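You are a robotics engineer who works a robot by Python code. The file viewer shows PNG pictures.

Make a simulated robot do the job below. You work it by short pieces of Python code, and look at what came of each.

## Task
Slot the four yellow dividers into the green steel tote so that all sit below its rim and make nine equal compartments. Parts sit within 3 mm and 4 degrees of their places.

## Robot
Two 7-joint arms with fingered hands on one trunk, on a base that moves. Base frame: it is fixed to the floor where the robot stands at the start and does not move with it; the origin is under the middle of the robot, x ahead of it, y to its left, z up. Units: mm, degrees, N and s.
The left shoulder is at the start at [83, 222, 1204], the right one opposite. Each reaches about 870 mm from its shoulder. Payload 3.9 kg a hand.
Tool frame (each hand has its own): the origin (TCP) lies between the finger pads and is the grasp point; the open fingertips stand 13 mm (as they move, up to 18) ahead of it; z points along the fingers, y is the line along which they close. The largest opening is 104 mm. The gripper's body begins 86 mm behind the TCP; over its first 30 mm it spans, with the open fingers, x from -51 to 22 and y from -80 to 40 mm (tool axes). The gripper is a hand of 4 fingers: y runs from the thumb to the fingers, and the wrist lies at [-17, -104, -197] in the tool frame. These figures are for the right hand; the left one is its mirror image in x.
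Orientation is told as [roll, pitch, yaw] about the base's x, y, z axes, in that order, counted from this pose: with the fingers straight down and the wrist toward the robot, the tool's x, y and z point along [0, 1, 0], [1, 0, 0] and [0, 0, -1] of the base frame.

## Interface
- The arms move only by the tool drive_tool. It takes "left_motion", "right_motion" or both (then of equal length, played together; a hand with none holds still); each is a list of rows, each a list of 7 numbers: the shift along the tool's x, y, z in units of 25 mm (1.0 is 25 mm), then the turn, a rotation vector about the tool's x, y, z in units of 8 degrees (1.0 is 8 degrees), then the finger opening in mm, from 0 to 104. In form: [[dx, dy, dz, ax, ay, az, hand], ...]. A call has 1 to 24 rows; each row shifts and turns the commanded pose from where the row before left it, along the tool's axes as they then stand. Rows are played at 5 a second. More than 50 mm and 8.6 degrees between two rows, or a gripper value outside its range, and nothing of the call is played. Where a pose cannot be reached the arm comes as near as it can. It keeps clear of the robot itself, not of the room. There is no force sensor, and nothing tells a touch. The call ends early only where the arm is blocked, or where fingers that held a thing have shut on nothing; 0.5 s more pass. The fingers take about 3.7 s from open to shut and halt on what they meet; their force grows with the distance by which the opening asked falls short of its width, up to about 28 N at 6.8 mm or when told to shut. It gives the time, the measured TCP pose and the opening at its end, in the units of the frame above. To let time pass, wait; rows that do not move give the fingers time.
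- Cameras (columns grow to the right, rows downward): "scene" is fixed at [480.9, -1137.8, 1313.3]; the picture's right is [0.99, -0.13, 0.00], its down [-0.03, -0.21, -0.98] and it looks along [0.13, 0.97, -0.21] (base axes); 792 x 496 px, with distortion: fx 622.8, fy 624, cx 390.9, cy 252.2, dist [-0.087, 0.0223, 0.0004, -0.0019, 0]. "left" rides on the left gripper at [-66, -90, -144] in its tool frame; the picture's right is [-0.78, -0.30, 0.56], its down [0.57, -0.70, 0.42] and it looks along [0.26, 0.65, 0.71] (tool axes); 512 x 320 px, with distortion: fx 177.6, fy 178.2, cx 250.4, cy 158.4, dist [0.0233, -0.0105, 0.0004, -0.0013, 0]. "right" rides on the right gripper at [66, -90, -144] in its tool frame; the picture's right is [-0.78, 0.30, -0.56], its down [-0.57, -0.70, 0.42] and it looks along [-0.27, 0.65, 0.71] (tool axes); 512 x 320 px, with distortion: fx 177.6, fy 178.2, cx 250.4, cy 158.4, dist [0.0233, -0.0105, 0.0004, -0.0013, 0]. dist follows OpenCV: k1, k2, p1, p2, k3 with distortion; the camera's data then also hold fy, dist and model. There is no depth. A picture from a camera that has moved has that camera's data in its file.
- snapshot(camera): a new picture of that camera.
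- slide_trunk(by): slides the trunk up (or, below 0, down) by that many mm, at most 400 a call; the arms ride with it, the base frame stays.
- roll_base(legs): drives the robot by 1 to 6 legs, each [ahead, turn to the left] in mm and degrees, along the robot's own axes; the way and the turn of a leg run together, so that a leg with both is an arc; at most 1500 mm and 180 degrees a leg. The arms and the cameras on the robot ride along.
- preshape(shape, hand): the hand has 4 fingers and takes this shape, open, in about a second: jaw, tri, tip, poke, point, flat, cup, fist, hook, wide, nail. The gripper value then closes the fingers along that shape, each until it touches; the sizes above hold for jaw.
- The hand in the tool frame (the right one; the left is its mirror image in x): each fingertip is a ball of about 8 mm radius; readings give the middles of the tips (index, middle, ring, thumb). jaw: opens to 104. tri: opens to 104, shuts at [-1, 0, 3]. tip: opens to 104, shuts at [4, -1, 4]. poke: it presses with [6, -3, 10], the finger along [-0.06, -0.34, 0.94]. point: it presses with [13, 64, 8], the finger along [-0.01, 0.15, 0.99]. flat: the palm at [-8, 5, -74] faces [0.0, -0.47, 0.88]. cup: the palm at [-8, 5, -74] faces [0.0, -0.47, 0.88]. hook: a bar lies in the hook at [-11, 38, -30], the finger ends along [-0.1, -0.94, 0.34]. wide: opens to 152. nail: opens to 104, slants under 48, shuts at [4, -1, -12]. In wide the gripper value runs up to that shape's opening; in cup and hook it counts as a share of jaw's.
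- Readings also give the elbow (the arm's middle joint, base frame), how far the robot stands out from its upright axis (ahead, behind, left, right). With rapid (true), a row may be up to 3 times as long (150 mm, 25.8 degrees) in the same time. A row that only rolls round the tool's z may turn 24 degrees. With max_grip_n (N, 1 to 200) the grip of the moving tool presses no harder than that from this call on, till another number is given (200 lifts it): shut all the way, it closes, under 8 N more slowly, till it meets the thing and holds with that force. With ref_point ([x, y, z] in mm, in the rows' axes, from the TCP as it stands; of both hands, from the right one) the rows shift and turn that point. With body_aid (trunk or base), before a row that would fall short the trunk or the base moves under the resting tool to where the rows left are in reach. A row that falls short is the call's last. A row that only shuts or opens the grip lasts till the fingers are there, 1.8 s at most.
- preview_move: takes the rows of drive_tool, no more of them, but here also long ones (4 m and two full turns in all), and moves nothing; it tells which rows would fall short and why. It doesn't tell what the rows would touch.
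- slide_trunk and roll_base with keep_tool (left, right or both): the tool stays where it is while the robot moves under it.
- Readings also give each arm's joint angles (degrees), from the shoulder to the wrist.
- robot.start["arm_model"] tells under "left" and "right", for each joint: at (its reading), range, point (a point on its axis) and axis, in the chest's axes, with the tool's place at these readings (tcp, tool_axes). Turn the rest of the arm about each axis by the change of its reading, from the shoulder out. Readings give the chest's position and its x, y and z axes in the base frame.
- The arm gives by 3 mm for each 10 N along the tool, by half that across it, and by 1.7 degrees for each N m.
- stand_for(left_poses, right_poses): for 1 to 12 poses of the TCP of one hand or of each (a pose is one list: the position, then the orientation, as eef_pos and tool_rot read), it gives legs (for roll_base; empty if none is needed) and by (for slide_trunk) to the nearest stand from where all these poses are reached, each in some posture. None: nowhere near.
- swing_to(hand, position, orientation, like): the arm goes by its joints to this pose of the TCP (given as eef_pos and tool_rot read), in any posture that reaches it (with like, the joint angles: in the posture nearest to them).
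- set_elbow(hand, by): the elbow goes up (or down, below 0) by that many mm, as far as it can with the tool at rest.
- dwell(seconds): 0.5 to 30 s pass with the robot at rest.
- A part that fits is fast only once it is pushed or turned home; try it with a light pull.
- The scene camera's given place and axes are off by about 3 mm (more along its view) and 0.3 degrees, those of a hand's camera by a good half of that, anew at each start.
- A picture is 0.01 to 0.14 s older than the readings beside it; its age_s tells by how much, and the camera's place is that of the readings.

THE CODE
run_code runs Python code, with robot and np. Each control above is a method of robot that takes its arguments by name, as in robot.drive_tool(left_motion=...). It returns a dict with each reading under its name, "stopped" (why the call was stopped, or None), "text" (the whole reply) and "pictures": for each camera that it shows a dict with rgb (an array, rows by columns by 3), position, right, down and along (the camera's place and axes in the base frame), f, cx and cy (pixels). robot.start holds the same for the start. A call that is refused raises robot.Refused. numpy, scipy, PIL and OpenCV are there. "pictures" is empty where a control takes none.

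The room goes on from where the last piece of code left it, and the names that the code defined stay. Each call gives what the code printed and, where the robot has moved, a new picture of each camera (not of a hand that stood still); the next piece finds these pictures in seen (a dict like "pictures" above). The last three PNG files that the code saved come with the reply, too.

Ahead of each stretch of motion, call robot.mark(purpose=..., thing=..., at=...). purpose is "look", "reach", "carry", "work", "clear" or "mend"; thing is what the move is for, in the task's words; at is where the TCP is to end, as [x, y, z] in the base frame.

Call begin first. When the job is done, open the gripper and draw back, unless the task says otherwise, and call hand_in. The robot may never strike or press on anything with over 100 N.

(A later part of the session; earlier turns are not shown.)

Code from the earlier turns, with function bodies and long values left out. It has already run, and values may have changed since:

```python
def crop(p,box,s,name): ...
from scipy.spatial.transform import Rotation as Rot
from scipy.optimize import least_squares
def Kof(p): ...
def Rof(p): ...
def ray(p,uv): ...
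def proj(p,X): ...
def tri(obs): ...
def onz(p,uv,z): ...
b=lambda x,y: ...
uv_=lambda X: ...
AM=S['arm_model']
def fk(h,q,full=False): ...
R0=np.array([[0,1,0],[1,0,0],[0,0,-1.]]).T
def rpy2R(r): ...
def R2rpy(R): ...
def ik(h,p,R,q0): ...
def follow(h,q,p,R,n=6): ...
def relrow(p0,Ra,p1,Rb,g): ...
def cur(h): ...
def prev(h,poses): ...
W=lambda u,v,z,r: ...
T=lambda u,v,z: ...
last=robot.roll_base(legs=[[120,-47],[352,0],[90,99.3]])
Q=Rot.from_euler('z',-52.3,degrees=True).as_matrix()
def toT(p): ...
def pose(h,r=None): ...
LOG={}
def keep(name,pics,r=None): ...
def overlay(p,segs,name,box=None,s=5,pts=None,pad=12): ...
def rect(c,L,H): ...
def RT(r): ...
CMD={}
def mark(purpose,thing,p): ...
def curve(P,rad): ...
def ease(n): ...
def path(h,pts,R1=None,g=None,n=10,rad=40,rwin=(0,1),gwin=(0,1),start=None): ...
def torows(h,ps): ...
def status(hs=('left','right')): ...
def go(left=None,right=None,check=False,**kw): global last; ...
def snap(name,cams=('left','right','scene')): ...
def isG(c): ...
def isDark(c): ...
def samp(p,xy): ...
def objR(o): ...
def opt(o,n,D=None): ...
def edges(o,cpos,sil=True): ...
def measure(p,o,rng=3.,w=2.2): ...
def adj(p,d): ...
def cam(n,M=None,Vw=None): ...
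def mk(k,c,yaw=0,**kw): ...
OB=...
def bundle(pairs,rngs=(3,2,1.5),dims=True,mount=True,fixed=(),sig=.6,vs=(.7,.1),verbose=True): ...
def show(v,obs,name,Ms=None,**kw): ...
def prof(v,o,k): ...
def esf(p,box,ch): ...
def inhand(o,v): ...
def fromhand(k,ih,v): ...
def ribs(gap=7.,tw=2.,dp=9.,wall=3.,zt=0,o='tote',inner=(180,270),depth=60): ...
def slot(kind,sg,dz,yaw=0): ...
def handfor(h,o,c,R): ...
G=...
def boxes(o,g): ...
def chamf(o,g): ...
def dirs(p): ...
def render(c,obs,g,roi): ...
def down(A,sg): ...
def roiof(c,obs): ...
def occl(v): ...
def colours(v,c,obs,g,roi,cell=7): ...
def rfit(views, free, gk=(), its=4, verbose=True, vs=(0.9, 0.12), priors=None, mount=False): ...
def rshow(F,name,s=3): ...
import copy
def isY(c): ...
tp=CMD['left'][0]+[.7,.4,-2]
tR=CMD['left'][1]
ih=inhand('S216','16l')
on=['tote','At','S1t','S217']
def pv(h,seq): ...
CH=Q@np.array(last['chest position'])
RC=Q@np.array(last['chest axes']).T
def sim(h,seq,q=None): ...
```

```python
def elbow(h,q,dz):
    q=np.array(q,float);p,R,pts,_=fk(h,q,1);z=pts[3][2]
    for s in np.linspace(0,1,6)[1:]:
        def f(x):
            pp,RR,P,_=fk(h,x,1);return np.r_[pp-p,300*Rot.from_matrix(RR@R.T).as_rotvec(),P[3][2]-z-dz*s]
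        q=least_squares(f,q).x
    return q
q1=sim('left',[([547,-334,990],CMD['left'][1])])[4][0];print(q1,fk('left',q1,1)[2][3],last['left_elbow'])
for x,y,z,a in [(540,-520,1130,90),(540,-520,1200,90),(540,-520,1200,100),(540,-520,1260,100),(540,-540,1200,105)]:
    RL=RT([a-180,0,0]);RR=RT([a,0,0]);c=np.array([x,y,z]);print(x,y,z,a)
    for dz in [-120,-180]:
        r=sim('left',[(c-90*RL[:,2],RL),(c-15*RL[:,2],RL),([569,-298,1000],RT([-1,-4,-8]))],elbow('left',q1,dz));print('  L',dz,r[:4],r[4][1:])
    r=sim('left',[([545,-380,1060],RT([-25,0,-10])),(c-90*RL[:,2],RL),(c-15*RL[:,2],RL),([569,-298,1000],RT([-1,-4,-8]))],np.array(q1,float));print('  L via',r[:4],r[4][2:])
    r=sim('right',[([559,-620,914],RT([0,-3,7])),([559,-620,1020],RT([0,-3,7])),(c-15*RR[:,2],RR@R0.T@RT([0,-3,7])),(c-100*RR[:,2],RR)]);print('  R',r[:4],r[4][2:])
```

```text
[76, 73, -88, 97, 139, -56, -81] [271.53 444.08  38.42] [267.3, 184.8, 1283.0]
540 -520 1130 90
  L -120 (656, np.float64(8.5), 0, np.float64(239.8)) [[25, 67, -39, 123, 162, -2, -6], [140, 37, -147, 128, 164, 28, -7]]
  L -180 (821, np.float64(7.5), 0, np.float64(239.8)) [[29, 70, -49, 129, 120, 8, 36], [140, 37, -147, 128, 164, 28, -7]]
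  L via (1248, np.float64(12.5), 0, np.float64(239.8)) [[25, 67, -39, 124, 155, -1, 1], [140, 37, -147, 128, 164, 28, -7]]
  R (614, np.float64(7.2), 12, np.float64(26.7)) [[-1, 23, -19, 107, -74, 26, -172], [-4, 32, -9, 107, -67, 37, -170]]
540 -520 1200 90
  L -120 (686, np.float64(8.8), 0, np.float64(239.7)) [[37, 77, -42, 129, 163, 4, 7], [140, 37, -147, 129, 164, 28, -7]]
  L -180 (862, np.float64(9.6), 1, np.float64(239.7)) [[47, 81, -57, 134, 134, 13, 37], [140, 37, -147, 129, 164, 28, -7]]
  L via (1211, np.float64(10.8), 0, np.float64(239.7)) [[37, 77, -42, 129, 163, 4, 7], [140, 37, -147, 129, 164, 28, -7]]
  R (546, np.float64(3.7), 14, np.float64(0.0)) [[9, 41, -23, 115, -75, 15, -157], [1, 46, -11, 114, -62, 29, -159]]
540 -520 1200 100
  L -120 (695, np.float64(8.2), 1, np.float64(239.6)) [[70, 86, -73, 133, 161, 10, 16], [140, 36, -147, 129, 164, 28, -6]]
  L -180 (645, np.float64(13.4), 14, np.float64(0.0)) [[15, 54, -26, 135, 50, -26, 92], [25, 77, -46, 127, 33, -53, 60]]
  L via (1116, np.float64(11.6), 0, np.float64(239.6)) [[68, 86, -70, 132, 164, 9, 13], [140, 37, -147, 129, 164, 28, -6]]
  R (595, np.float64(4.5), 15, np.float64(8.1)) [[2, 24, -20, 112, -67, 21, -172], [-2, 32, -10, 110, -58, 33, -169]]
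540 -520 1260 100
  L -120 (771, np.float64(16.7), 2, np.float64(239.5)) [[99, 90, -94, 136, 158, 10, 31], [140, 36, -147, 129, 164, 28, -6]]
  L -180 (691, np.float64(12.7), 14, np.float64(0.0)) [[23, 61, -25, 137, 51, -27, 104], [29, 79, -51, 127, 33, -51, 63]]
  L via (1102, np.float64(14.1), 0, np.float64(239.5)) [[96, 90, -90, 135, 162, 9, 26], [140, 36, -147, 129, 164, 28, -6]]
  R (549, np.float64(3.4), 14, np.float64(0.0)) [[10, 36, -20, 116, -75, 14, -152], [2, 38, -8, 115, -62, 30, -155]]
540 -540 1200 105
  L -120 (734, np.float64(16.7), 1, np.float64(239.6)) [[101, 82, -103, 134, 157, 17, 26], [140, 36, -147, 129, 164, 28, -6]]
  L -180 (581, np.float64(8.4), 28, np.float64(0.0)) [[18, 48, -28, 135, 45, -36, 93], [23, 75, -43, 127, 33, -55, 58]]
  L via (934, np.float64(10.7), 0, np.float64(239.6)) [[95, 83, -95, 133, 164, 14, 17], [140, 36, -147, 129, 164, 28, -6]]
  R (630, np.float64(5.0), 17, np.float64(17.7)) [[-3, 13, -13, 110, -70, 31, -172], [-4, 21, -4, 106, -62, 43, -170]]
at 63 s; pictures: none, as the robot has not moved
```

```python
DL=RT([0,-4,-8])@R0.T;DR=RT([0,-3,7])@R0.T
def hand_over(a,psi):
    Z=Rot.from_euler('z',psi,degrees=True).as_matrix();X=lambda d:Rot.from_euler('x',d,degrees=True).as_matrix()
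    return Z@X(a-180)@DL@R0,Z@X(a)@DR@R0
for x,y,z,a,psi in [(540,-520,1130,90,-20),(540,-520,1130,90,-35),(540,-520,1200,90,-20),(540,-520,1200,90,-35),(540,-540,1200,80,-35),(540,-540,1150,75,-40),(560,-560,1220,90,-25),(560,-560,1250,95,-25),(500,-560,1200,85,-30)]:
    RL,RR=hand_over(a,psi);c=np.array([x,y,z]);print(x,y,z,a,psi)
    for dz in [0,-200]:
        r=sim('left',[(c-90*RL[:,2],RL),(c-15*RL[:,2],RL),([569,-298,1000],RT([-1,-4,-8]))],elbow('left',q1,dz));print('  L',dz,r[:4],r[4][1:])
    r=sim('right',[([559,-620,914],RT([0,-3,7])),([559,-620,1020],RT([0,-3,7])),(c-15*RR[:,2],RR),(c-120*RR[:,2],RR)]);print('  R',r[:4],r[4][2:])
```

```text
540 -520 1130 90 -20
  L 0 (892, np.float64(17.5), 0, np.float64(239.8)) [[28, 59, -37, 107, 162, -29, -13], [140, 37, -147, 128, 164, 28, -7]]
  L -200 (480, np.float64(3.2), 39, np.float64(0.0)) [[11, 35, -15, 113, 114, -41, 18], [17, 68, -35, 126, 33, -59, 52]]
  R (573, np.float64(3.1), 0, np.float64(2.7)) [[-4, 32, -19, 126, -164, 13, -81], [-19, 52, -7, 131, -155, 0, -75]]
540 -520 1130 90 -35
  L 0 (747, np.float64(10.2), 17, np.float64(8.4)) [[40, 54, -44, 92, 164, -49, -12], [61, 88, -89, 128, 29, -41, 79]]
  L -200 (497, np.float64(4.0), 50, np.float64(0.0)) [[22, 32, -15, 98, 124, -61, 12], [16, 67, -34, 126, 32, -60, 51]]
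  R (671, np.float64(7.1), 6, np.float64(50.5)) [[-21, 1, -18, 127, -164, 13, -115], [-34, 20, -10, 138, -152, 6, -109]]
540 -520 1200 90 -20
  L 0 (779, np.float64(13.2), 9, np.float64(12.8)) [[33, 65, -35, 114, 161, -24, -2], [66, 88, -95, 128, 28, -39, 82]]
  L -200 (481, np.float64(3.4), 37, np.float64(0.0)) [[16, 41, -15, 119, 112, -37, 31], [18, 70, -37, 127, 33, -58, 54]]
  R (585, np.float64(3.1), 10, np.float64(0.0)) [[2, 35, -15, 133, -163, 25, -75], [-17, 56, 2, 139, -150, 10, -70]]
540 -520 1200 90 -35
  L 0 (703, np.float64(8.3), 22, np.float64(10.0)) [[43, 59, -40, 99, 164, -45, -3], [55, 87, -82, 128, 30, -42, 77]]
  L -200 (495, np.float64(4.3), 50, np.float64(0.0)) [[26, 36, -14, 104, 124, -57, 22], [17, 69, -36, 126, 33, -59, 53]]
  R (682, np.float64(8.6), 21, np.float64(67.3)) [[-19, -7, -18, 135, -164, 26, -119], [-33, 11, -7, 144, -147, 21, -118]]
540 -540 1200 80 -35
  L 0 (748, np.float64(8.0), 22, np.float64(9.1)) [[37, 51, -36, 97, 164, -44, -2], [53, 87, -80, 128, 30, -43, 76]]
  L -200 (533, np.float64(4.1), 46, np.float64(0.0)) [[24, 32, -15, 102, 129, -53, 20], [19, 71, -38, 127, 33, -57, 55]]
  R (568, np.float64(5.4), 39, np.float64(149.6)) [[4, 33, -17, 144, -164, 55, -67], [-26, 37, 9, 144, -160, 39, -79]]
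540 -540 1150 75 -40
  L 0 (796, np.float64(8.0), 23, np.float64(6.7)) [[36, 43, -38, 85, 164, -56, -5], [52, 87, -78, 128, 30, -43, 75]]
  L -200 (578, np.float64(4.2), 48, np.float64(0.0)) [[24, 26, -16, 90, 134, -63, 12], [18, 70, -38, 127, 33, -58, 54]]
  R (595, np.float64(8.2), 61, np.float64(291.2)) [[28, 56, -41, 144, -164, 75, -35], [19, 102, -28, 144, -164, 74, 2]]
560 -560 1220 90 -25
  L 0 (783, np.float64(14.5), 8, np.float64(10.4)) [[46, 60, -43, 106, 162, -26, -1], [77, 88, -107, 127, 25, -37, 87]]
  L -200 (477, np.float64(3.7), 40, np.float64(0.0)) [[26, 36, -19, 112, 110, -40, 33], [18, 70, -38, 127, 33, -58, 54]]
  R (599, np.float64(3.5), 13, np.float64(0.0)) [[2, 38, -10, 134, -164, 29, -71], [-20, 56, 10, 140, -149, 13, -66]]
560 -560 1250 95 -25
  L 0 (732, np.float64(11.2), 11, np.float64(10.8)) [[55, 65, -48, 109, 161, -24, 4], [78, 88, -107, 127, 25, -37, 87]]
  L -200 (461, np.float64(3.9), 41, np.float64(0.0)) [[30, 39, -18, 114, 105, -41, 40], [18, 70, -37, 127, 33, -58, 53]]
  R (606, np.float64(3.4), 12, np.float64(0.0)) [[3, 34, -8, 135, -163, 28, -71], [-19, 52, 10, 140, -148, 12, -67]]
500 -560 1200 85 -30
  L 0 (745, np.float64(9.2), 15, np.float64(12.0)) [[34, 58, -37, 113, 162, -30, -3], [60, 88, -87, 128, 29, -41, 79]]
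  L -200 (484, np.float64(3.7), 42, np.float64(0.0)) [[17, 36, -18, 118, 119, -42, 27], [19, 70, -38, 127, 33, -58, 54]]
  R (677, np.float64(6.9), 16, np.float64(95.4)) [[-14, 26, -9, 144, -164, 35, -85], [-40, 40, 15, 144, -136, 16, -97]]
at 63 s; pictures: none, as the robot has not moved
```

```python
for x,y,z,a,psi in [(540,-540,1160,90,0),(540,-540,1160,90,-8),(560,-540,1200,90,-8),(560,-560,1220,95,-8),(580,-560,1180,90,-10),(560,-540,1130,90,-10)]:
    RL,RR=hand_over(a,psi);c=np.array([x,y,z]);print(x,y,z,a,psi)
    for dz in [-200,-240]:
        r=sim('left',[(c-90*RL[:,2],RL),(c-15*RL[:,2],RL),([569,-298,1000],RT([-1,-4,-8]))],elbow('left',q1,dz));print('  L',dz,r[:4],r[4][1:])
    r=sim('right',[([559,-620,914],RT([0,-3,7])),([559,-620,1020],RT([0,-3,7])),(c-15*RR[:,2],RR),(c-120*RR[:,2],RR)]);print('  R',r[:4],r[4][2:])
print(elbow('left',q1,-220))
```

```text
540 -540 1160 90 0
  L -200 (576, np.float64(8.6), 18, np.float64(0.0)) [[1, 28, -24, 130, 56, -23, 59], [14, 63, -31, 126, 32, -63, 47]]
  L -240 (509, np.float64(3.6), 48, np.float64(0.0)) [[-5, -1, -12, 130, 59, -48, 38], [7, 37, -16, 124, 23, -76, 27]]
  R (600, np.float64(5.1), 15, np.float64(12.6)) [[1, 34, -20, 112, -67, 21, -172], [-7, 27, 0, 109, -68, 43, -172]]
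540 -540 1160 90 -8
  L -200 (519, np.float64(5.4), 19, np.float64(0.0)) [[9, 41, -25, 126, 85, -19, 46], [17, 68, -35, 126, 33, -59, 52]]
  L -240 (466, np.float64(3.5), 51, np.float64(0.0)) [[1, 5, -9, 125, 72, -51, 36], [7, 41, -18, 124, 25, -74, 30]]
  R (519, np.float64(4.8), 0, np.float64(0.0)) [[11, 59, -30, 118, -115, -4, -105], [9, 89, -34, 120, -118, -26, -82]]
560 -540 1200 90 -8
  L -200 (521, np.float64(6.0), 19, np.float64(0.0)) [[15, 42, -25, 126, 78, -19, 57], [18, 70, -37, 127, 33, -58, 54]]
  L -240 (468, np.float64(4.0), 51, np.float64(0.0)) [[7, 7, -8, 125, 69, -51, 43], [7, 43, -19, 125, 26, -73, 32]]
  R (546, np.float64(6.9), 2, np.float64(0.0)) [[14, 56, -26, 117, -109, 2, -109], [18, 93, -37, 120, -114, -24, -79]]
560 -560 1220 95 -8
  L -200 (515, np.float64(7.2), 28, np.float64(0.0)) [[18, 36, -24, 127, 63, -29, 67], [17, 68, -35, 126, 32, -59, 52]]
  L -240 (465, np.float64(4.3), 54, np.float64(0.0)) [[12, 7, -11, 126, 59, -54, 50], [7, 43, -19, 125, 26, -73, 31]]
  R (615, np.float64(7.4), 5, np.float64(0.0)) [[5, 40, -19, 116, -75, 9, -155], [-9, 34, -1, 117, -62, 28, -170]]
580 -560 1180 90 -10
  L -200 (496, np.float64(4.9), 22, np.float64(0.0)) [[19, 37, -25, 118, 87, -22, 46], [17, 69, -36, 126, 33, -59, 53]]
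  L -240 (457, np.float64(3.8), 51, np.float64(0.0)) [[11, 5, -8, 117, 72, -51, 38], [7, 42, -19, 125, 25, -74, 31]]
  R (544, np.float64(5.4), 1, np.float64(0.0)) [[20, 64, -36, 113, -102, -9, -110], [22, 92, -43, 116, -114, -27, -80]]
560 -540 1130 90 -10
  L -200 (493, np.float64(3.6), 26, np.float64(0.0)) [[11, 35, -22, 118, 99, -26, 29], [17, 68, -35, 126, 32, -59, 52]]
  L -240 (446, np.float64(3.2), 53, np.float64(0.0)) [[4, 5, -6, 117, 79, -53, 28], [7, 40, -18, 124, 25, -74, 30]]
  R (502, np.float64(3.8), 1, np.float64(0.0)) [[12, 55, -33, 112, -120, -7, -103], [10, 81, -36, 115, -121, -25, -84]]
[ 26.13  41.32 -14.05  99.03  88.77 -94.93 -63.09]
at 63 s; pictures: none, as the robot has not moved
```

```python
p0=CMD['left'][0].copy();R_=CMD['left'][1]
mark('clear','second short yellow divider',p0);go(left=[(p0,R_,22)])
tgt=[559,-620,960]
pl=path('left',[[p0[0],p0[1],1010]],None,30,n=15,gwin=(.6,1))
pr=path('right',[[561,-626,1030],tgt],RT([0,-3,7]),32,n=15,rad=60,gwin=(0,.85))
if go(left=pl,right=pr,check=True):
    mark('reach','second long yellow divider',tgt);go(left=pl,right=pr)
    last=robot.set_elbow(hand='left',by=-220);status(['left']);print(last['left_elbow']);snap('18')
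    OB['B18']=mk('long',[558.5,-628,930],rack=1)
    Ms=bundle([(v,'B18') for v in ['18r','18s']],rngs=(4,2.5,1.5),dims=False,mount=False)
    show('18r',['B18'],'a.png',Ms)
```

```text
left meas [ 547.22 -332.73  910.3 ] [ -0.4  -5.4 -98.3] | meas-cmd [-0.18  1.36  1.8 ] [ 0.11  0.34 -0.02] grip 19.4 q [68.7, 65.6, -88.8, 89.5, 138.2, -52.2, -87.9] 
  tips [[-8.2, 18.5, 4.0], [11.5, 18.7, 3.9], [30.9, 16.7, -0.5], [0.9, -20.2, 3.0]]
t 64.7 stopped None chest [435.5, -302.5, 1289.3]
max step [(np.float64(8.841399546451152), np.float64(0.0)), (np.float64(28.311913224711034), np.float64(0.6117022544256248))]
every row is in reach
left meas [ 547.   -334.41 1009.8 ] [ -0.4  -5.4 -98.3] | meas-cmd [-0.39 -0.32 -0.2 ] [ 0.11  0.34 -0.02] grip 27.6 q [76.9, 74.3, -86.1, 98.4, 139.3, -57.7, -79.5] 
  tips [[-8.2, 22.0, 3.8], [11.1, 22.9, 4.0], [31.3, 23.4, 0.7], [0.7, -24.6, 2.5]]
right meas [ 558.48 -619.89  959.4 ] [ 0.1 -2.9  6.9] | meas-cmd [-0.52  0.11 -0.6 ] [ 0.09  0.11 -0.09] grip 31.0 q [44.1, 57.2, -53.4, 112.9, -144.9, 67.0, -120.4] 
  tips [[9.1, 23.0, 4.0], [-11.2, 22.8, 3.1], [-32.8, 23.5, 0.7], [-0.2, -23.1, 3.6]]
t 68.1 stopped None chest [435.4, -302.4, 1289.7]
left meas [ 547.18 -334.15 1009.8 ] [ -0.2  -5.5 -98.1] | meas-cmd [-0.22 -0.06 -0.2 ] [-0.02  0.16  0.2 ] grip 27.6 q [27.8, 43.5, -14.2, 100.6, 92.2, -94.7, -61.0] 
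  tips [[-8.2, 22.0, 3.8], [11.1, 22.9, 4.0], [31.3, 23.4, 0.7], [0.7, -24.6, 2.5]]
t 70.1 stopped None chest [435.1, -302.5, 1289.3]
[249.7, 120.8, 1116.6]
[('18r', 'B18', 121, -0.02, 0.13), ('18s', 'B18', 102, 0.13, 0.21)]
B18 [ 560.22 -627.4   927.39] [ 0.03 -0.16  0.01] sd [0.75 0.39 0.3  0.08 0.21 0.13]
{'18r': array([ 0.66, -1.09,  0.08, -0.12, -0.06, -0.04])}
at 70 s; pictures: scene, right, left, a.png
```

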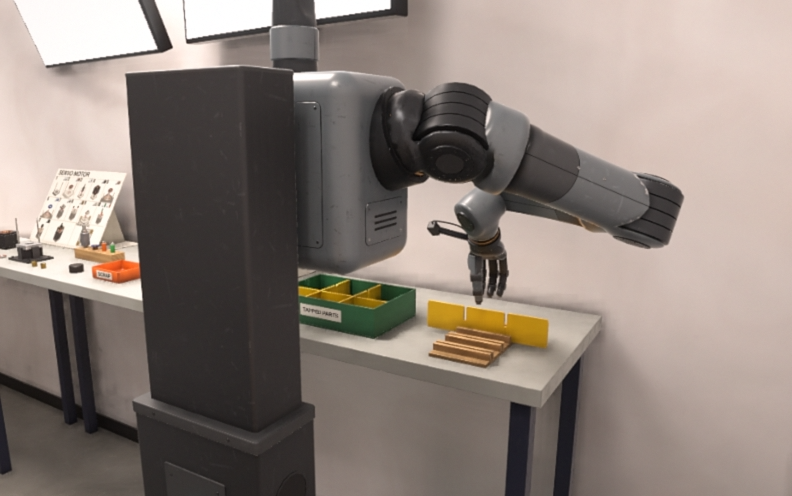

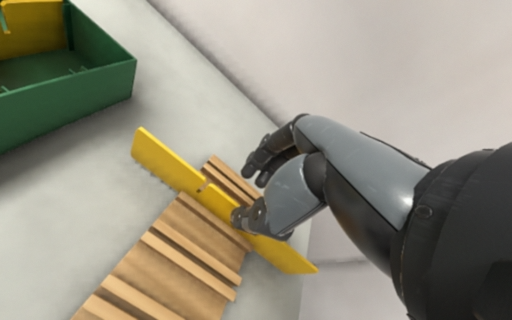

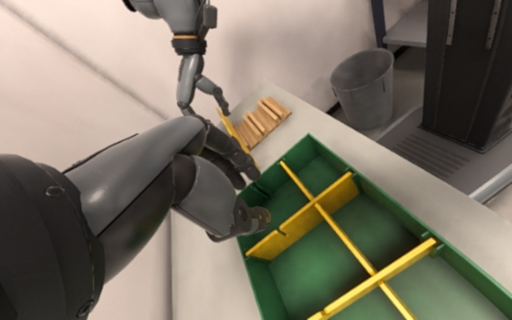

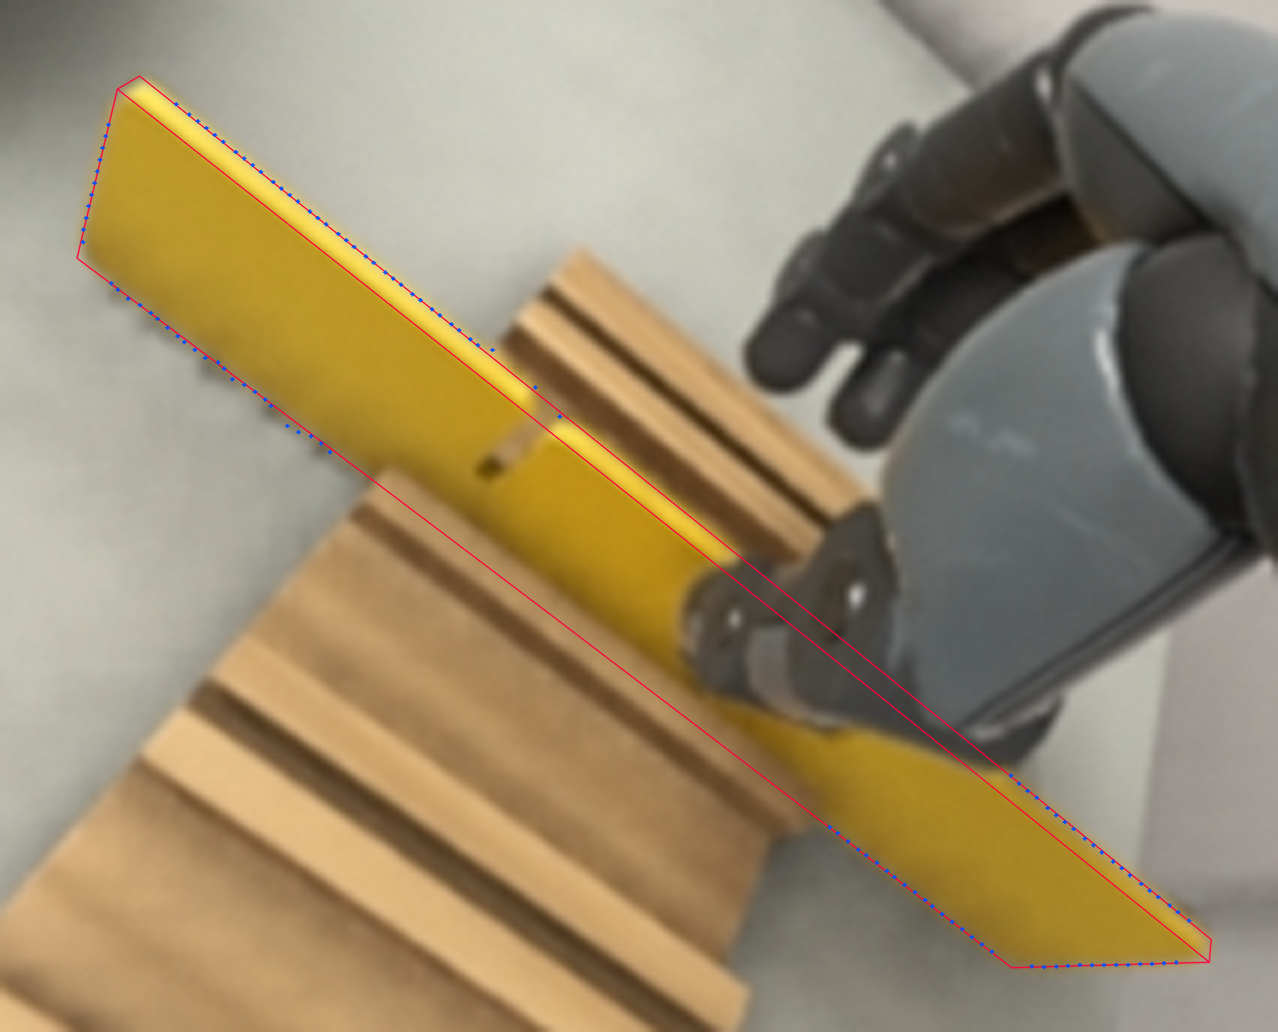

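```python
tgt=[560.2,-620,914.5]
mark('reach','second long yellow divider',tgt)
ps=path('right',[tgt],None,24,n=5);ps.append((ps[-1][0],ps[-1][1],0))
go(right=ps)
RL,RR=hand_over(90,0);pR=np.array([550,-556,1198.]);pL=np.array([546,-450,1200.])
pr=path('right',[[560.2,-620,1060],pR],RR,0,n=24,rad=60,rwin=(.25,1))
pl=path('left',[[547,-345,1130],pL],RL,34,n=24,rad=80,rwin=(.0,1))
Rb0=CMD['right'][1].T;cb=Rb0@(np.array([559.5,-627.7,929.5])-CMD['right'][0])
PB=np.array([cb+Rb0@np.array([0,y,z]) for y in np.linspace(-133,133,15) for z in [0,-59]])
def gapto(pr,pl):
    o=[]
    for (a,Ra,_),(b,Rb,_) in zip(pr,pl):
        X=a+PB@Ra.T;L=(X-b)@Rb;d=np.linalg.norm(L-np.clip(L,[-25,-55,-129],[51,55,13]),axis=1).min();o.append((round(d),round(np.linalg.norm(L-[-66,-90,-144],axis=1).min()),round(X[:,2].min())))
    return o
gp=gapto(pr,pl);print(gp)
if min(g[0] for g in gp)>20 and go(left=pl,right=pr,check=True):
    mark('carry','second long yellow divider',pR);go(left=pl,right=pr);snap('19')
    a_,Ra=CMD['right'];OB['B19']=dict(k='long',c=a_+Ra@cb,r=np.zeros(3),R0=Ra@Rb0)
    show('19l',['B19'],'a.png');show('19r',['B19'],'b.png')
```

```text
right meas [ 559.58 -619.68  912.7 ] [ 0.1 -2.8  6.9] | meas-cmd [-0.62  0.32 -1.8 ] [ 0.07  0.21 -0.09] grip 0.6 q [41.4, 54.5, -56.3, 108.7, -149.9, 62.7, -119.5] 
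  tips [[6.5, 7.8, 3.8], [-11.4, 6.9, 2.6], [-29.9, 3.8, 1.2], [0.3, -6.3, 2.5]]
t 73.3 stopped None chest [435.2, -303.1, 1289.3]
[(125, 353, 872), (125, 352, 876), (124, 352, 884), (124, 351, 893), (124, 350, 906), (124, 348, 921), (124, 347, 937), (121, 342, 945), (116, 335, 945), (112, 329, 947), (108, 324, 950), (99, 309, 954), (86, 294, 958), (74, 280, 965), (64, 268, 972), (59, 257, 981), (62, 249, 992), (68, 243, 1005), (68, 240, 1019), (64, 239, 1031), (59, 236, 1042), (54, 232, 1050), (51, 230, 1055), (49, 228, 1057)]
max step [(np.float64(13.115541805923023), np.float64(6.550255816028302)), (np.float64(16.265762067028597), np.float64(6.593406593406601))]
every row is in reach
left meas [ 545.93 -449.62 1200.5 ] [-90.6  -7.8   3.9] | meas-cmd [-0.07  0.38  0.5 ] [-0.05  0.18 -0.14] grip 31.0 q [-0.6, 33.1, -7.6, 133.1, 76.6, -30.9, 52.4] 
  tips [[-8.8, 24.1, 3.8], [10.8, 24.7, 4.5], [32.0, 25.1, 0.8], [0.4, -24.5, 2.7]]
right meas [ 549.57 -555.88 1196.8 ] [90.4 -6.8 -3.1] | meas-cmd [-0.43  0.12 -1.2 ] [ 0.04  0.19 -0.07] grip 0.1 q [6.8, 39.3, -19.9, 112.9, -70.5, 18.6, -162.2] 
  tips [[6.5, 7.8, 3.8], [-10.3, 5.8, 3.2], [-30.3, 3.3, 0.2], [0.3, -6.3, 2.5]]
t 78.6 stopped None chest [434.9, -301.8, 1288.6]
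at 79 s; pictures: scene, right, left, a.png, b.png
```

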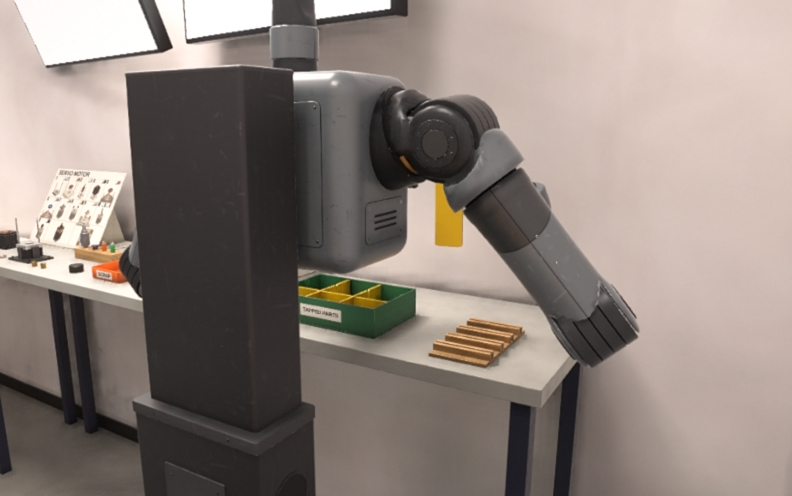

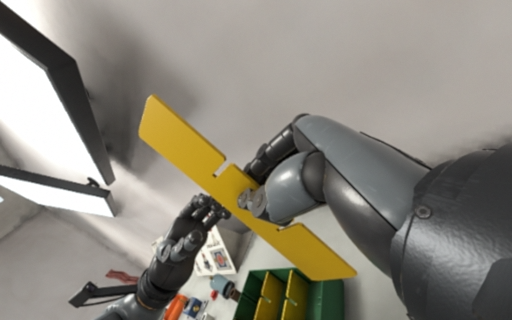

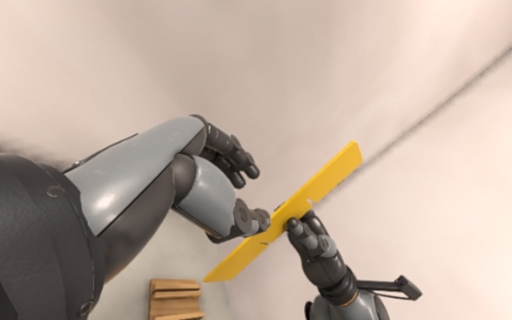

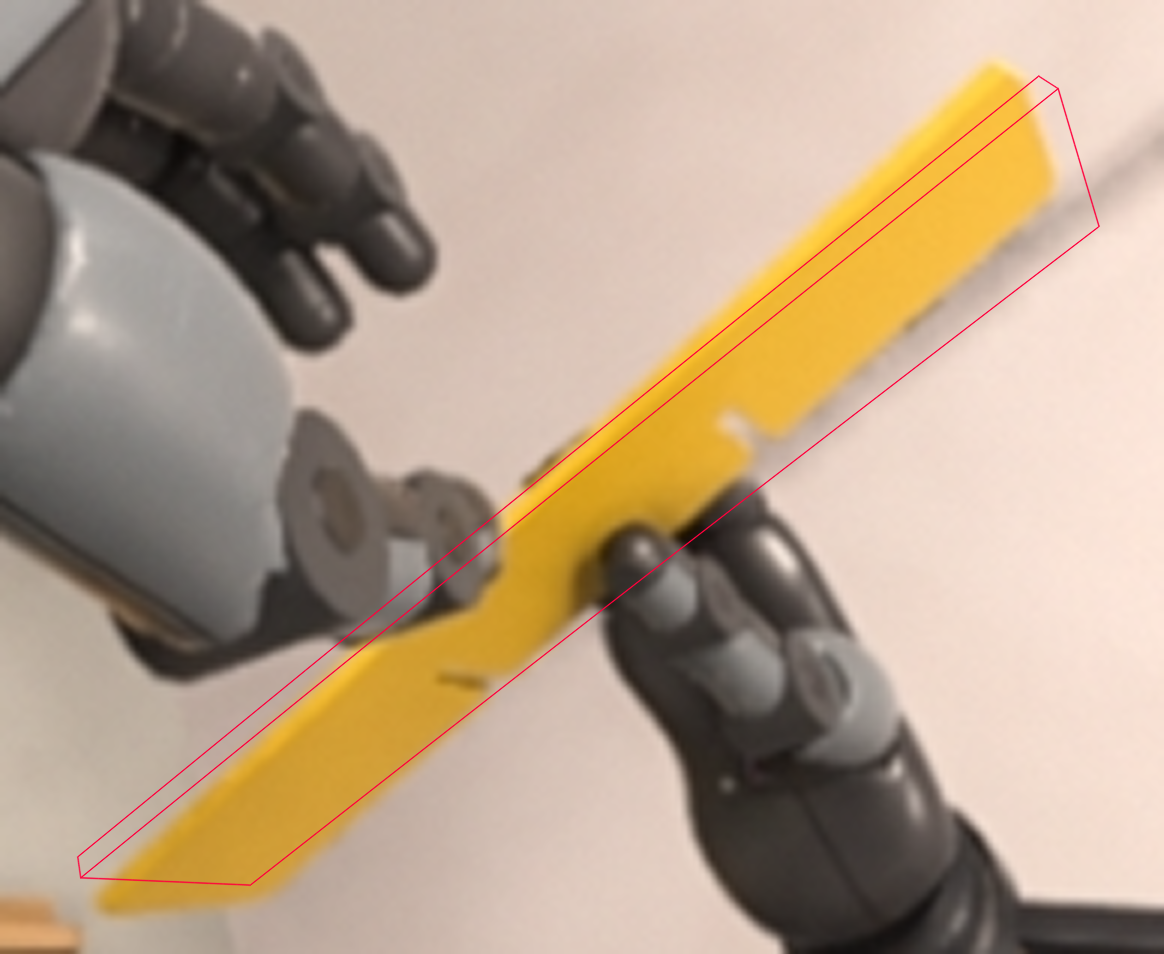

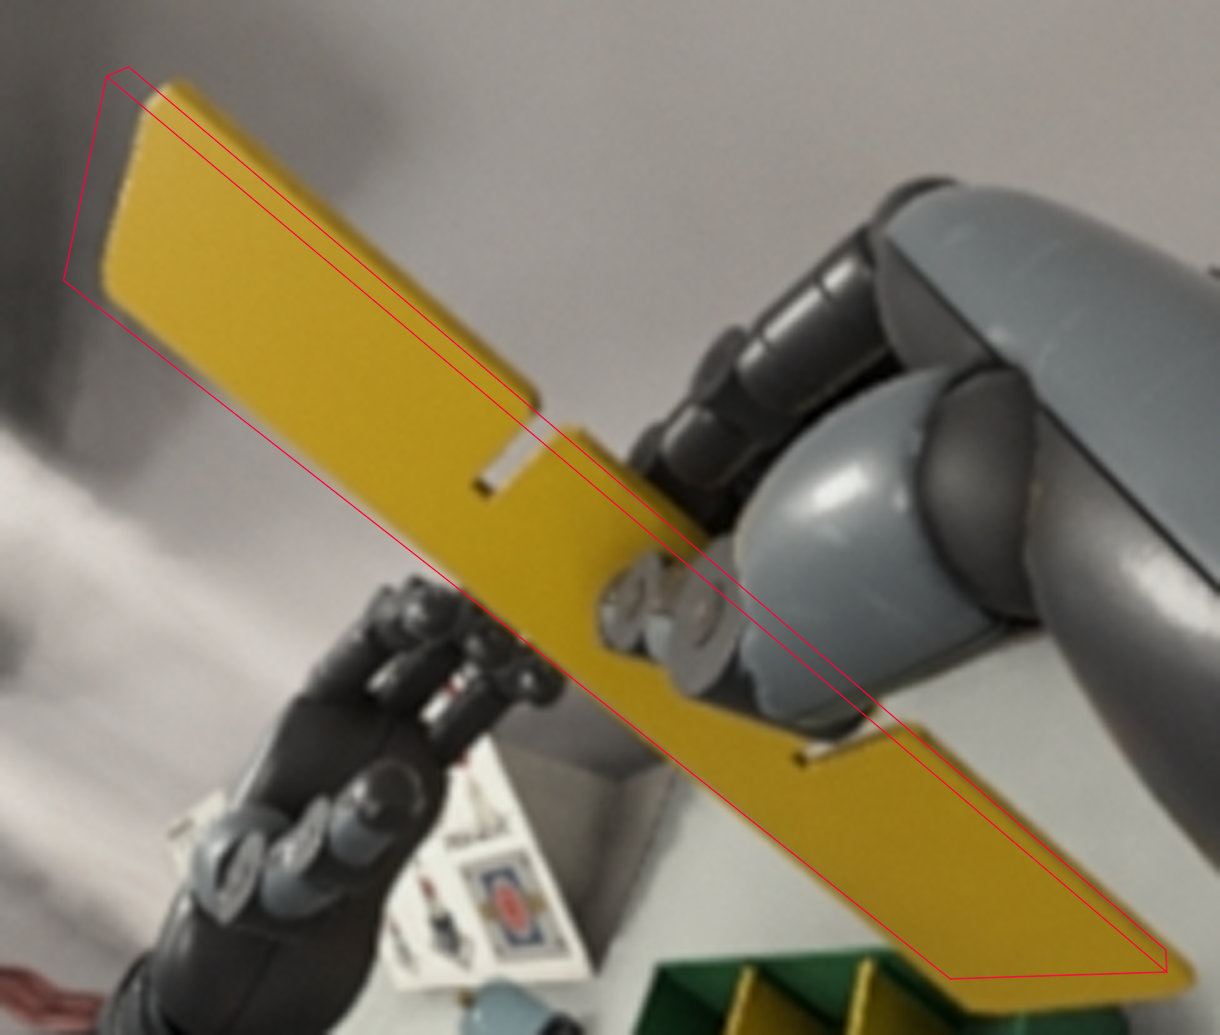

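```python
print(Q@np.array(last['right_elbow']),Q@np.array(last['left_elbow']))
OB['B19']['r']=np.array([0,4.,0]);OB['B19']['c']+=[2,0,0]
Ms=bundle([(v,'B19') for v in ['19l','19r','19s']],rngs=(7,4,2.5,1.5),dims=False,mount=False,vs=(1.2,.15))
show('19l',['B19'],'a.png',Ms);show('19r',['B19'],'b.png',Ms)
Rb=objR(OB['B19']);cB=OB['B19']['c']
for h in ['left','right']:
    p,R=pose(h);print(h,(p+np.array(last[h+'_fingertips'])@R.T-cB)@Rb,(p-cB)@Rb)
c=cam('19l');t,R=LOG['19l']['cmd'];print(R.T@(c['position']-t))
```

```text
[ 162.59 -926.12 1064.  ] [ 118.48 -149.7  1047.  ]
[('19l', 'B19', 168, 0.08, 0.18), ('19r', 'B19', 206, 0.06, 0.19), ('19s', 'B19', 56, -0.04, 0.11)]
B19 [ 551.44 -571.81 1190.52] [87.88  3.01  3.5 ] sd [0.82 0.45 0.41 0.15 0.13 0.16]
{'19l': array([-0.04, -0.13,  0.01, -0.08,  0.03, -0.24]), '19r': array([ 0.05,  0.1 ,  0.49,  0.1 , -0.04,  0.24])}
left [[  23.47   27.65 -117.81]
 [  27.74    8.5  -117.64]
 [  32.09  -12.15 -121.91]
 [ -22.55    9.52 -119.16]] [   1.43   14.58 -121.85]
right [[  5.73  14.69 -18.42]
 [  6.57  -2.22 -18.57]
 [  7.19 -22.48 -16.49]
 [ -7.16   6.18 -19.01]] [ -1.22   6.81 -15.78]
[ -68.05  -89.88 -143.6 ]
at 79 s; pictures: a.png, b.png
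```

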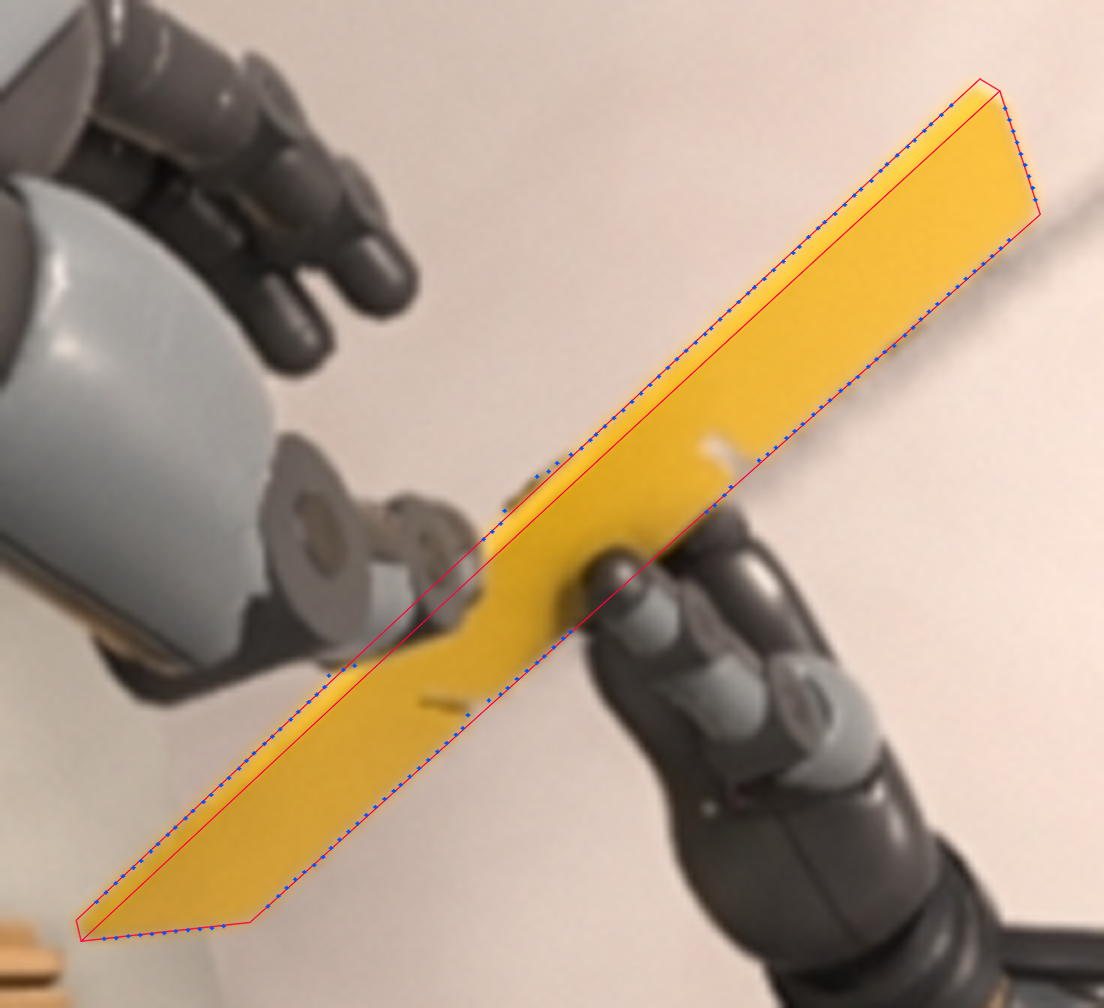

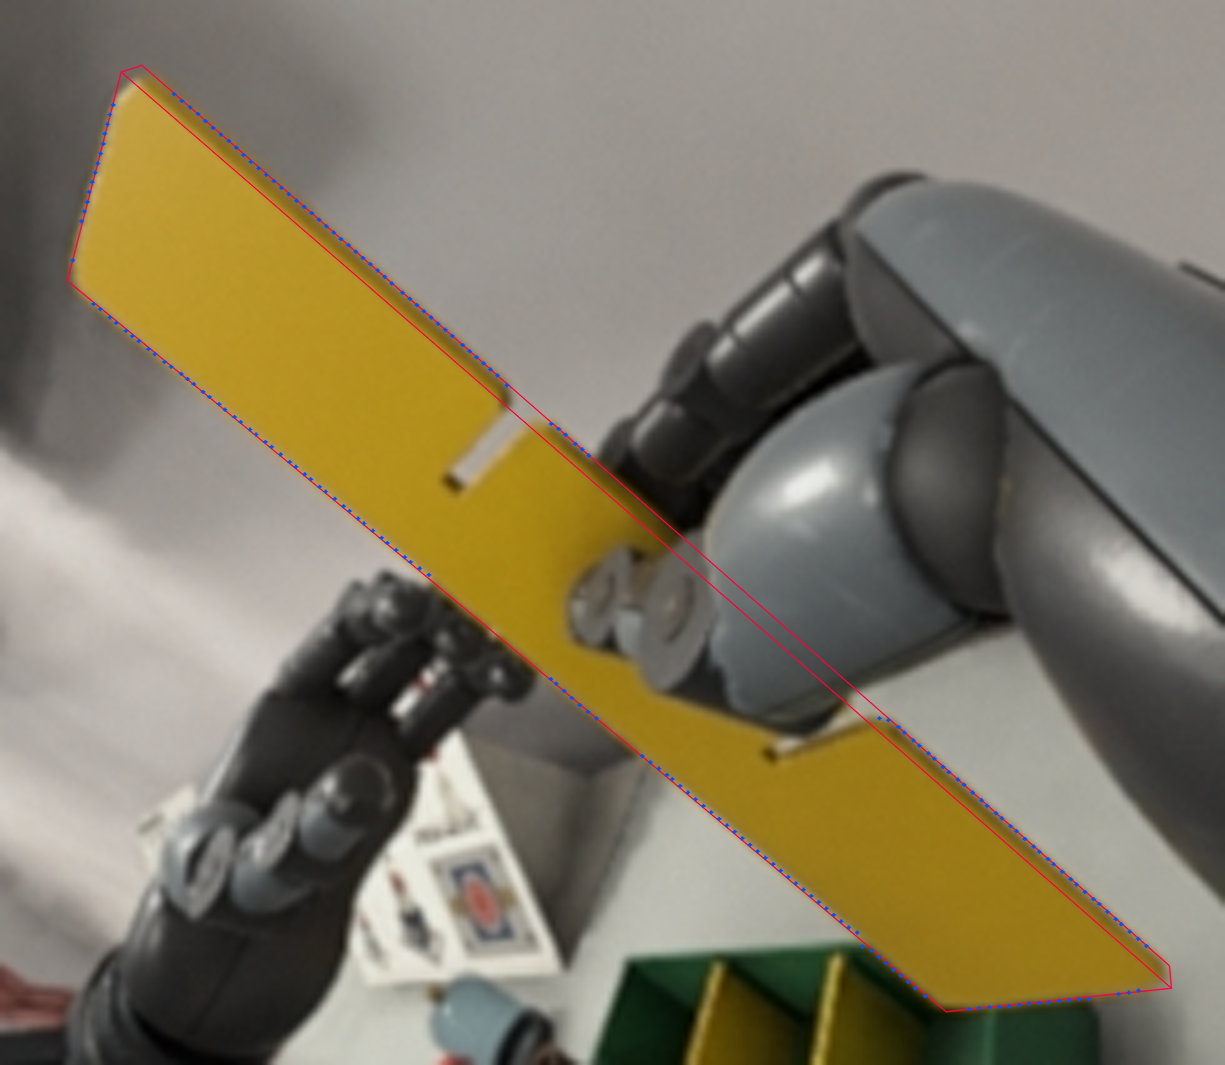

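```python
cF=cB+Rb@[0,0,-58.8];RF=Rb@Rot.from_euler('x',180,degrees=True).as_matrix()
tp=cF+RF@[1.0,-10,-14];tR=RF@RT([0,-4,-7]);print(tp,R2rpy(tR))
ps=path('left',[cF+RF@[1,-10,22],tp],tR,24,n=8,rad=15,rwin=(0,.55),gwin=(.4,1))
if go(left=ps,check=True):
    mark('reach','second long yellow divider',tp);ps.append((ps[-1][0],ps[-1][1],0));go(left=ps);status(['right']);snap('20')
    OB['B20']=dict(k='long',c=cF.copy(),r=np.zeros(3),R0=RF,up=(0,0))
    Ms=bundle([(v,'B20') for v in ['20l','20r','20s']],rngs=(4,2.5,1.5),dims=False,mount=False,vs=(1.2,.15))
    for h in ['left','right']:
        p,R=pose(h);print(h,(p+np.array(last[h+'_fingertips'])@R.T-OB['B20']['c'])@objR(OB['B20']))
    show('20l',['B20'],'a.png')
```

```text
[ 550.12 -526.67 1198.8 ] [-92.4   -3.83   7.76]
max step [(np.float64(12.397357479894588), np.float64(1.686084026290903))]
every row is in reach
left meas [ 549.24 -527.82 1198.9 ] [-92.3  -4.    7.7] | meas-cmd [-0.88 -1.15  0.1 ] [ 0.12 -0.16 -0.06] grip 0.0 q [1.2, 15.5, -20.9, 132.3, 42.2, -34.3, 69.2] 
  tips [[-7.2, 7.3, 3.9], [10.5, 5.9, 3.2], [29.4, 2.8, 0.1], [0.6, -7.8, 2.2]]
t 82.2 stopped None chest [434.8, -301.8, 1288.6]
right meas [ 549.69 -555.53 1196.9 ] [90.4 -6.8 -3.1] | meas-cmd [-0.31  0.47 -1.1 ] [ 0.04  0.19 -0.07] grip 0.1 q [6.9, 39.4, -20.0, 112.9, -70.5, 18.6, -162.1] 
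  tips [[6.5, 7.8, 3.8], [-10.3, 5.8, 3.2], [-30.3, 3.3, 0.2], [0.3, -6.3, 2.5]]
t 82.2 stopped None chest [434.8, -301.8, 1288.6]
[('20l', 'B20', 203, 0.06, 0.13), ('20r', 'B20', 209, 0.06, 0.25), ('20s', 'B20', 52, -0.03, 0.09)]
B20 [ 548.82 -512.92 1188.21] [-92.17   3.13   2.77] sd [0.8  0.44 0.4  0.14 0.13 0.16]
{'20l': array([-0.23, -0.69,  0.22, -0.13, -0.01, -0.26]), '20r': array([ 0.53,  0.14,  0.43,  0.1 , -0.03,  0.22])}
left [[  5.73 -18.18 -18.61]
 [  6.54  -0.44 -17.97]
 [  5.63  18.72 -15.06]
 [ -8.34  -8.52 -18.11]]
right [[  5.23 -14.89 -40.18]
 [  6.11   2.01 -40.02]
 [  6.81  22.27 -42.08]
 [ -7.64  -6.35 -39.75]]
at 82 s; pictures: scene, left, a.png
```

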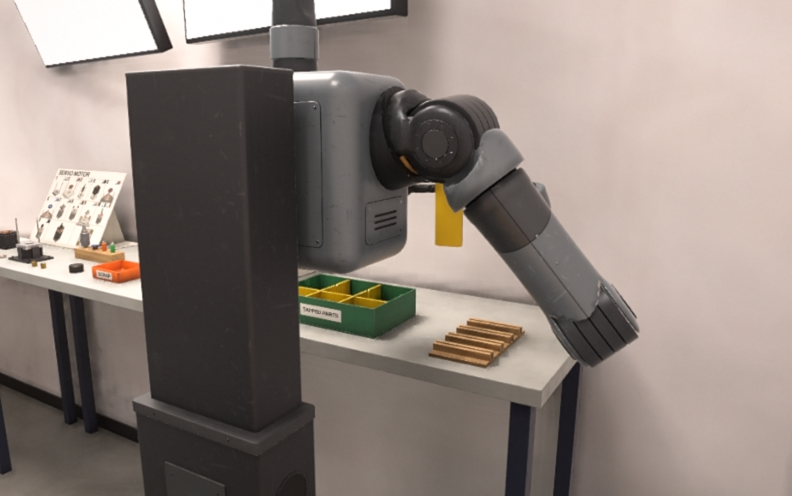

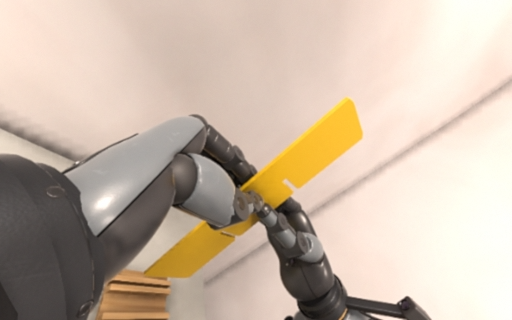

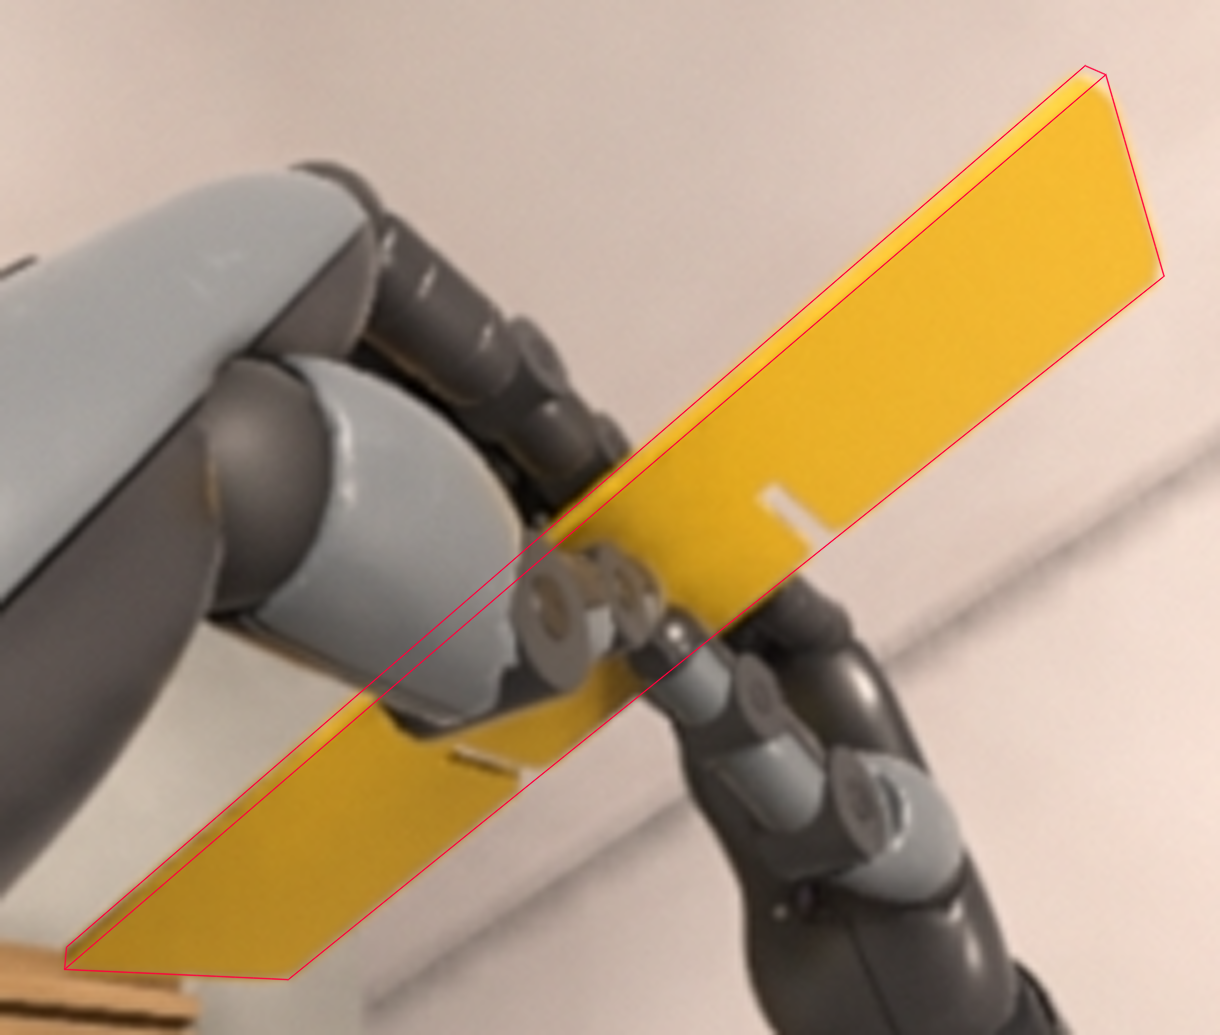

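```python
p0,R_=CMD['right']
pRe=np.array([555,-660,1160.])
mark('clear','second long yellow divider',pRe);go(right=[(p0,R_,32)])
tp,tR=handfor('left','B20',*slot('long',1,G['h']+13));print(tp,R2rpy(tR))
pl0,Rl0=CMD['left']
pl=path('left',[pl0-50*Rl0[:,2],tp+[0,-5,55],tp],tR,0,n=24,rad=50,rwin=(.06,.88))
pr=path('right',[p0-55*R_[:,2],pRe],hand_over(72,0)[1],45,n=13,rad=25,rwin=(.35,1));pr+=[pr[-1]]*11
if go(left=pl,right=pr,check=True):
    mark('carry','second long yellow divider',tp);ih=inhand('B20','20l');go(left=pl,right=pr);snap('21')
    OB['B21']=fromhand('long',ih,'21l');OB['B21']['up']=(0,0)
    Ms=bundle([('21l','B21'),('21s','B21')],rngs=(6,4,2),dims=False,mount=False,vs=(.01,.001))
    show('21l',['B21','tote'],'a.png');show('21r',['B21','tote'],'b.png')
```

```text
right meas [ 549.65 -555.82 1197.  ] [90.4 -6.8 -3.1] | meas-cmd [-0.35  0.18 -1.  ] [ 0.04  0.19 -0.07] grip 31.7 q [6.8, 39.4, -20.0, 112.9, -70.5, 18.6, -162.2] 
  tips [[7.8, 23.1, 4.1], [-10.8, 22.8, 3.5], [-31.4, 24.7, -0.2], [0.3, -25.6, 3.2]]
t 83.7 stopped None chest [434.8, -301.8, 1288.6]
[ 569.21 -298.91  986.08] [ 0.11 -4.71 -7.3 ]
max step [(np.float64(18.305376760306412), np.float64(6.18719952338867)), (np.float64(11.603182262400288), np.float64(2.7820710973724823))]
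every row is in reach
left meas [ 569.26 -296.98  986.  ] [-0.1 -4.7 -7.4] | meas-cmd [ 0.05  1.93 -0.08] [-0.21  0.03 -0.12] grip 0.0 q [11.2, 58.7, -29.9, 124.9, 26.9, -63.1, 46.0] 
  tips [[-7.2, 7.3, 3.9], [10.5, 5.9, 3.2], [29.4, 2.8, 0.1], [0.6, -7.8, 2.2]]
right meas [ 554.98 -658.37 1159.5 ] [72.2 -7.7 -0.6] | meas-cmd [-0.02  1.63 -0.5 ] [-0.03 -0.12  0.1 ] grip 43.1 q [0.9, 50.9, -6.5, 110.0, -69.2, 34.1, -166.6] 
  tips [[8.9, 29.7, 4.5], [-12.1, 29.6, 3.1], [-31.2, 30.1, 0.2], [0.1, -31.1, 2.7]]
t 88.7 stopped None chest [434.6, -301.7, 1288.1]
[('21l', 'B21', 211, -0.02, 0.12), ('21s', 'B21', 56, 0.07, 0.18)]
B21 [ 569.71 -286.06 1002.57] [0.16 1.02 0.75] sd [0.17 0.25 0.17 0.12 0.15 0.09]
{'21l': array([-0.,  0., -0.,  0.,  0., -0.])}
at 89 s; pictures: scene, right, left, a.png, b.png
```

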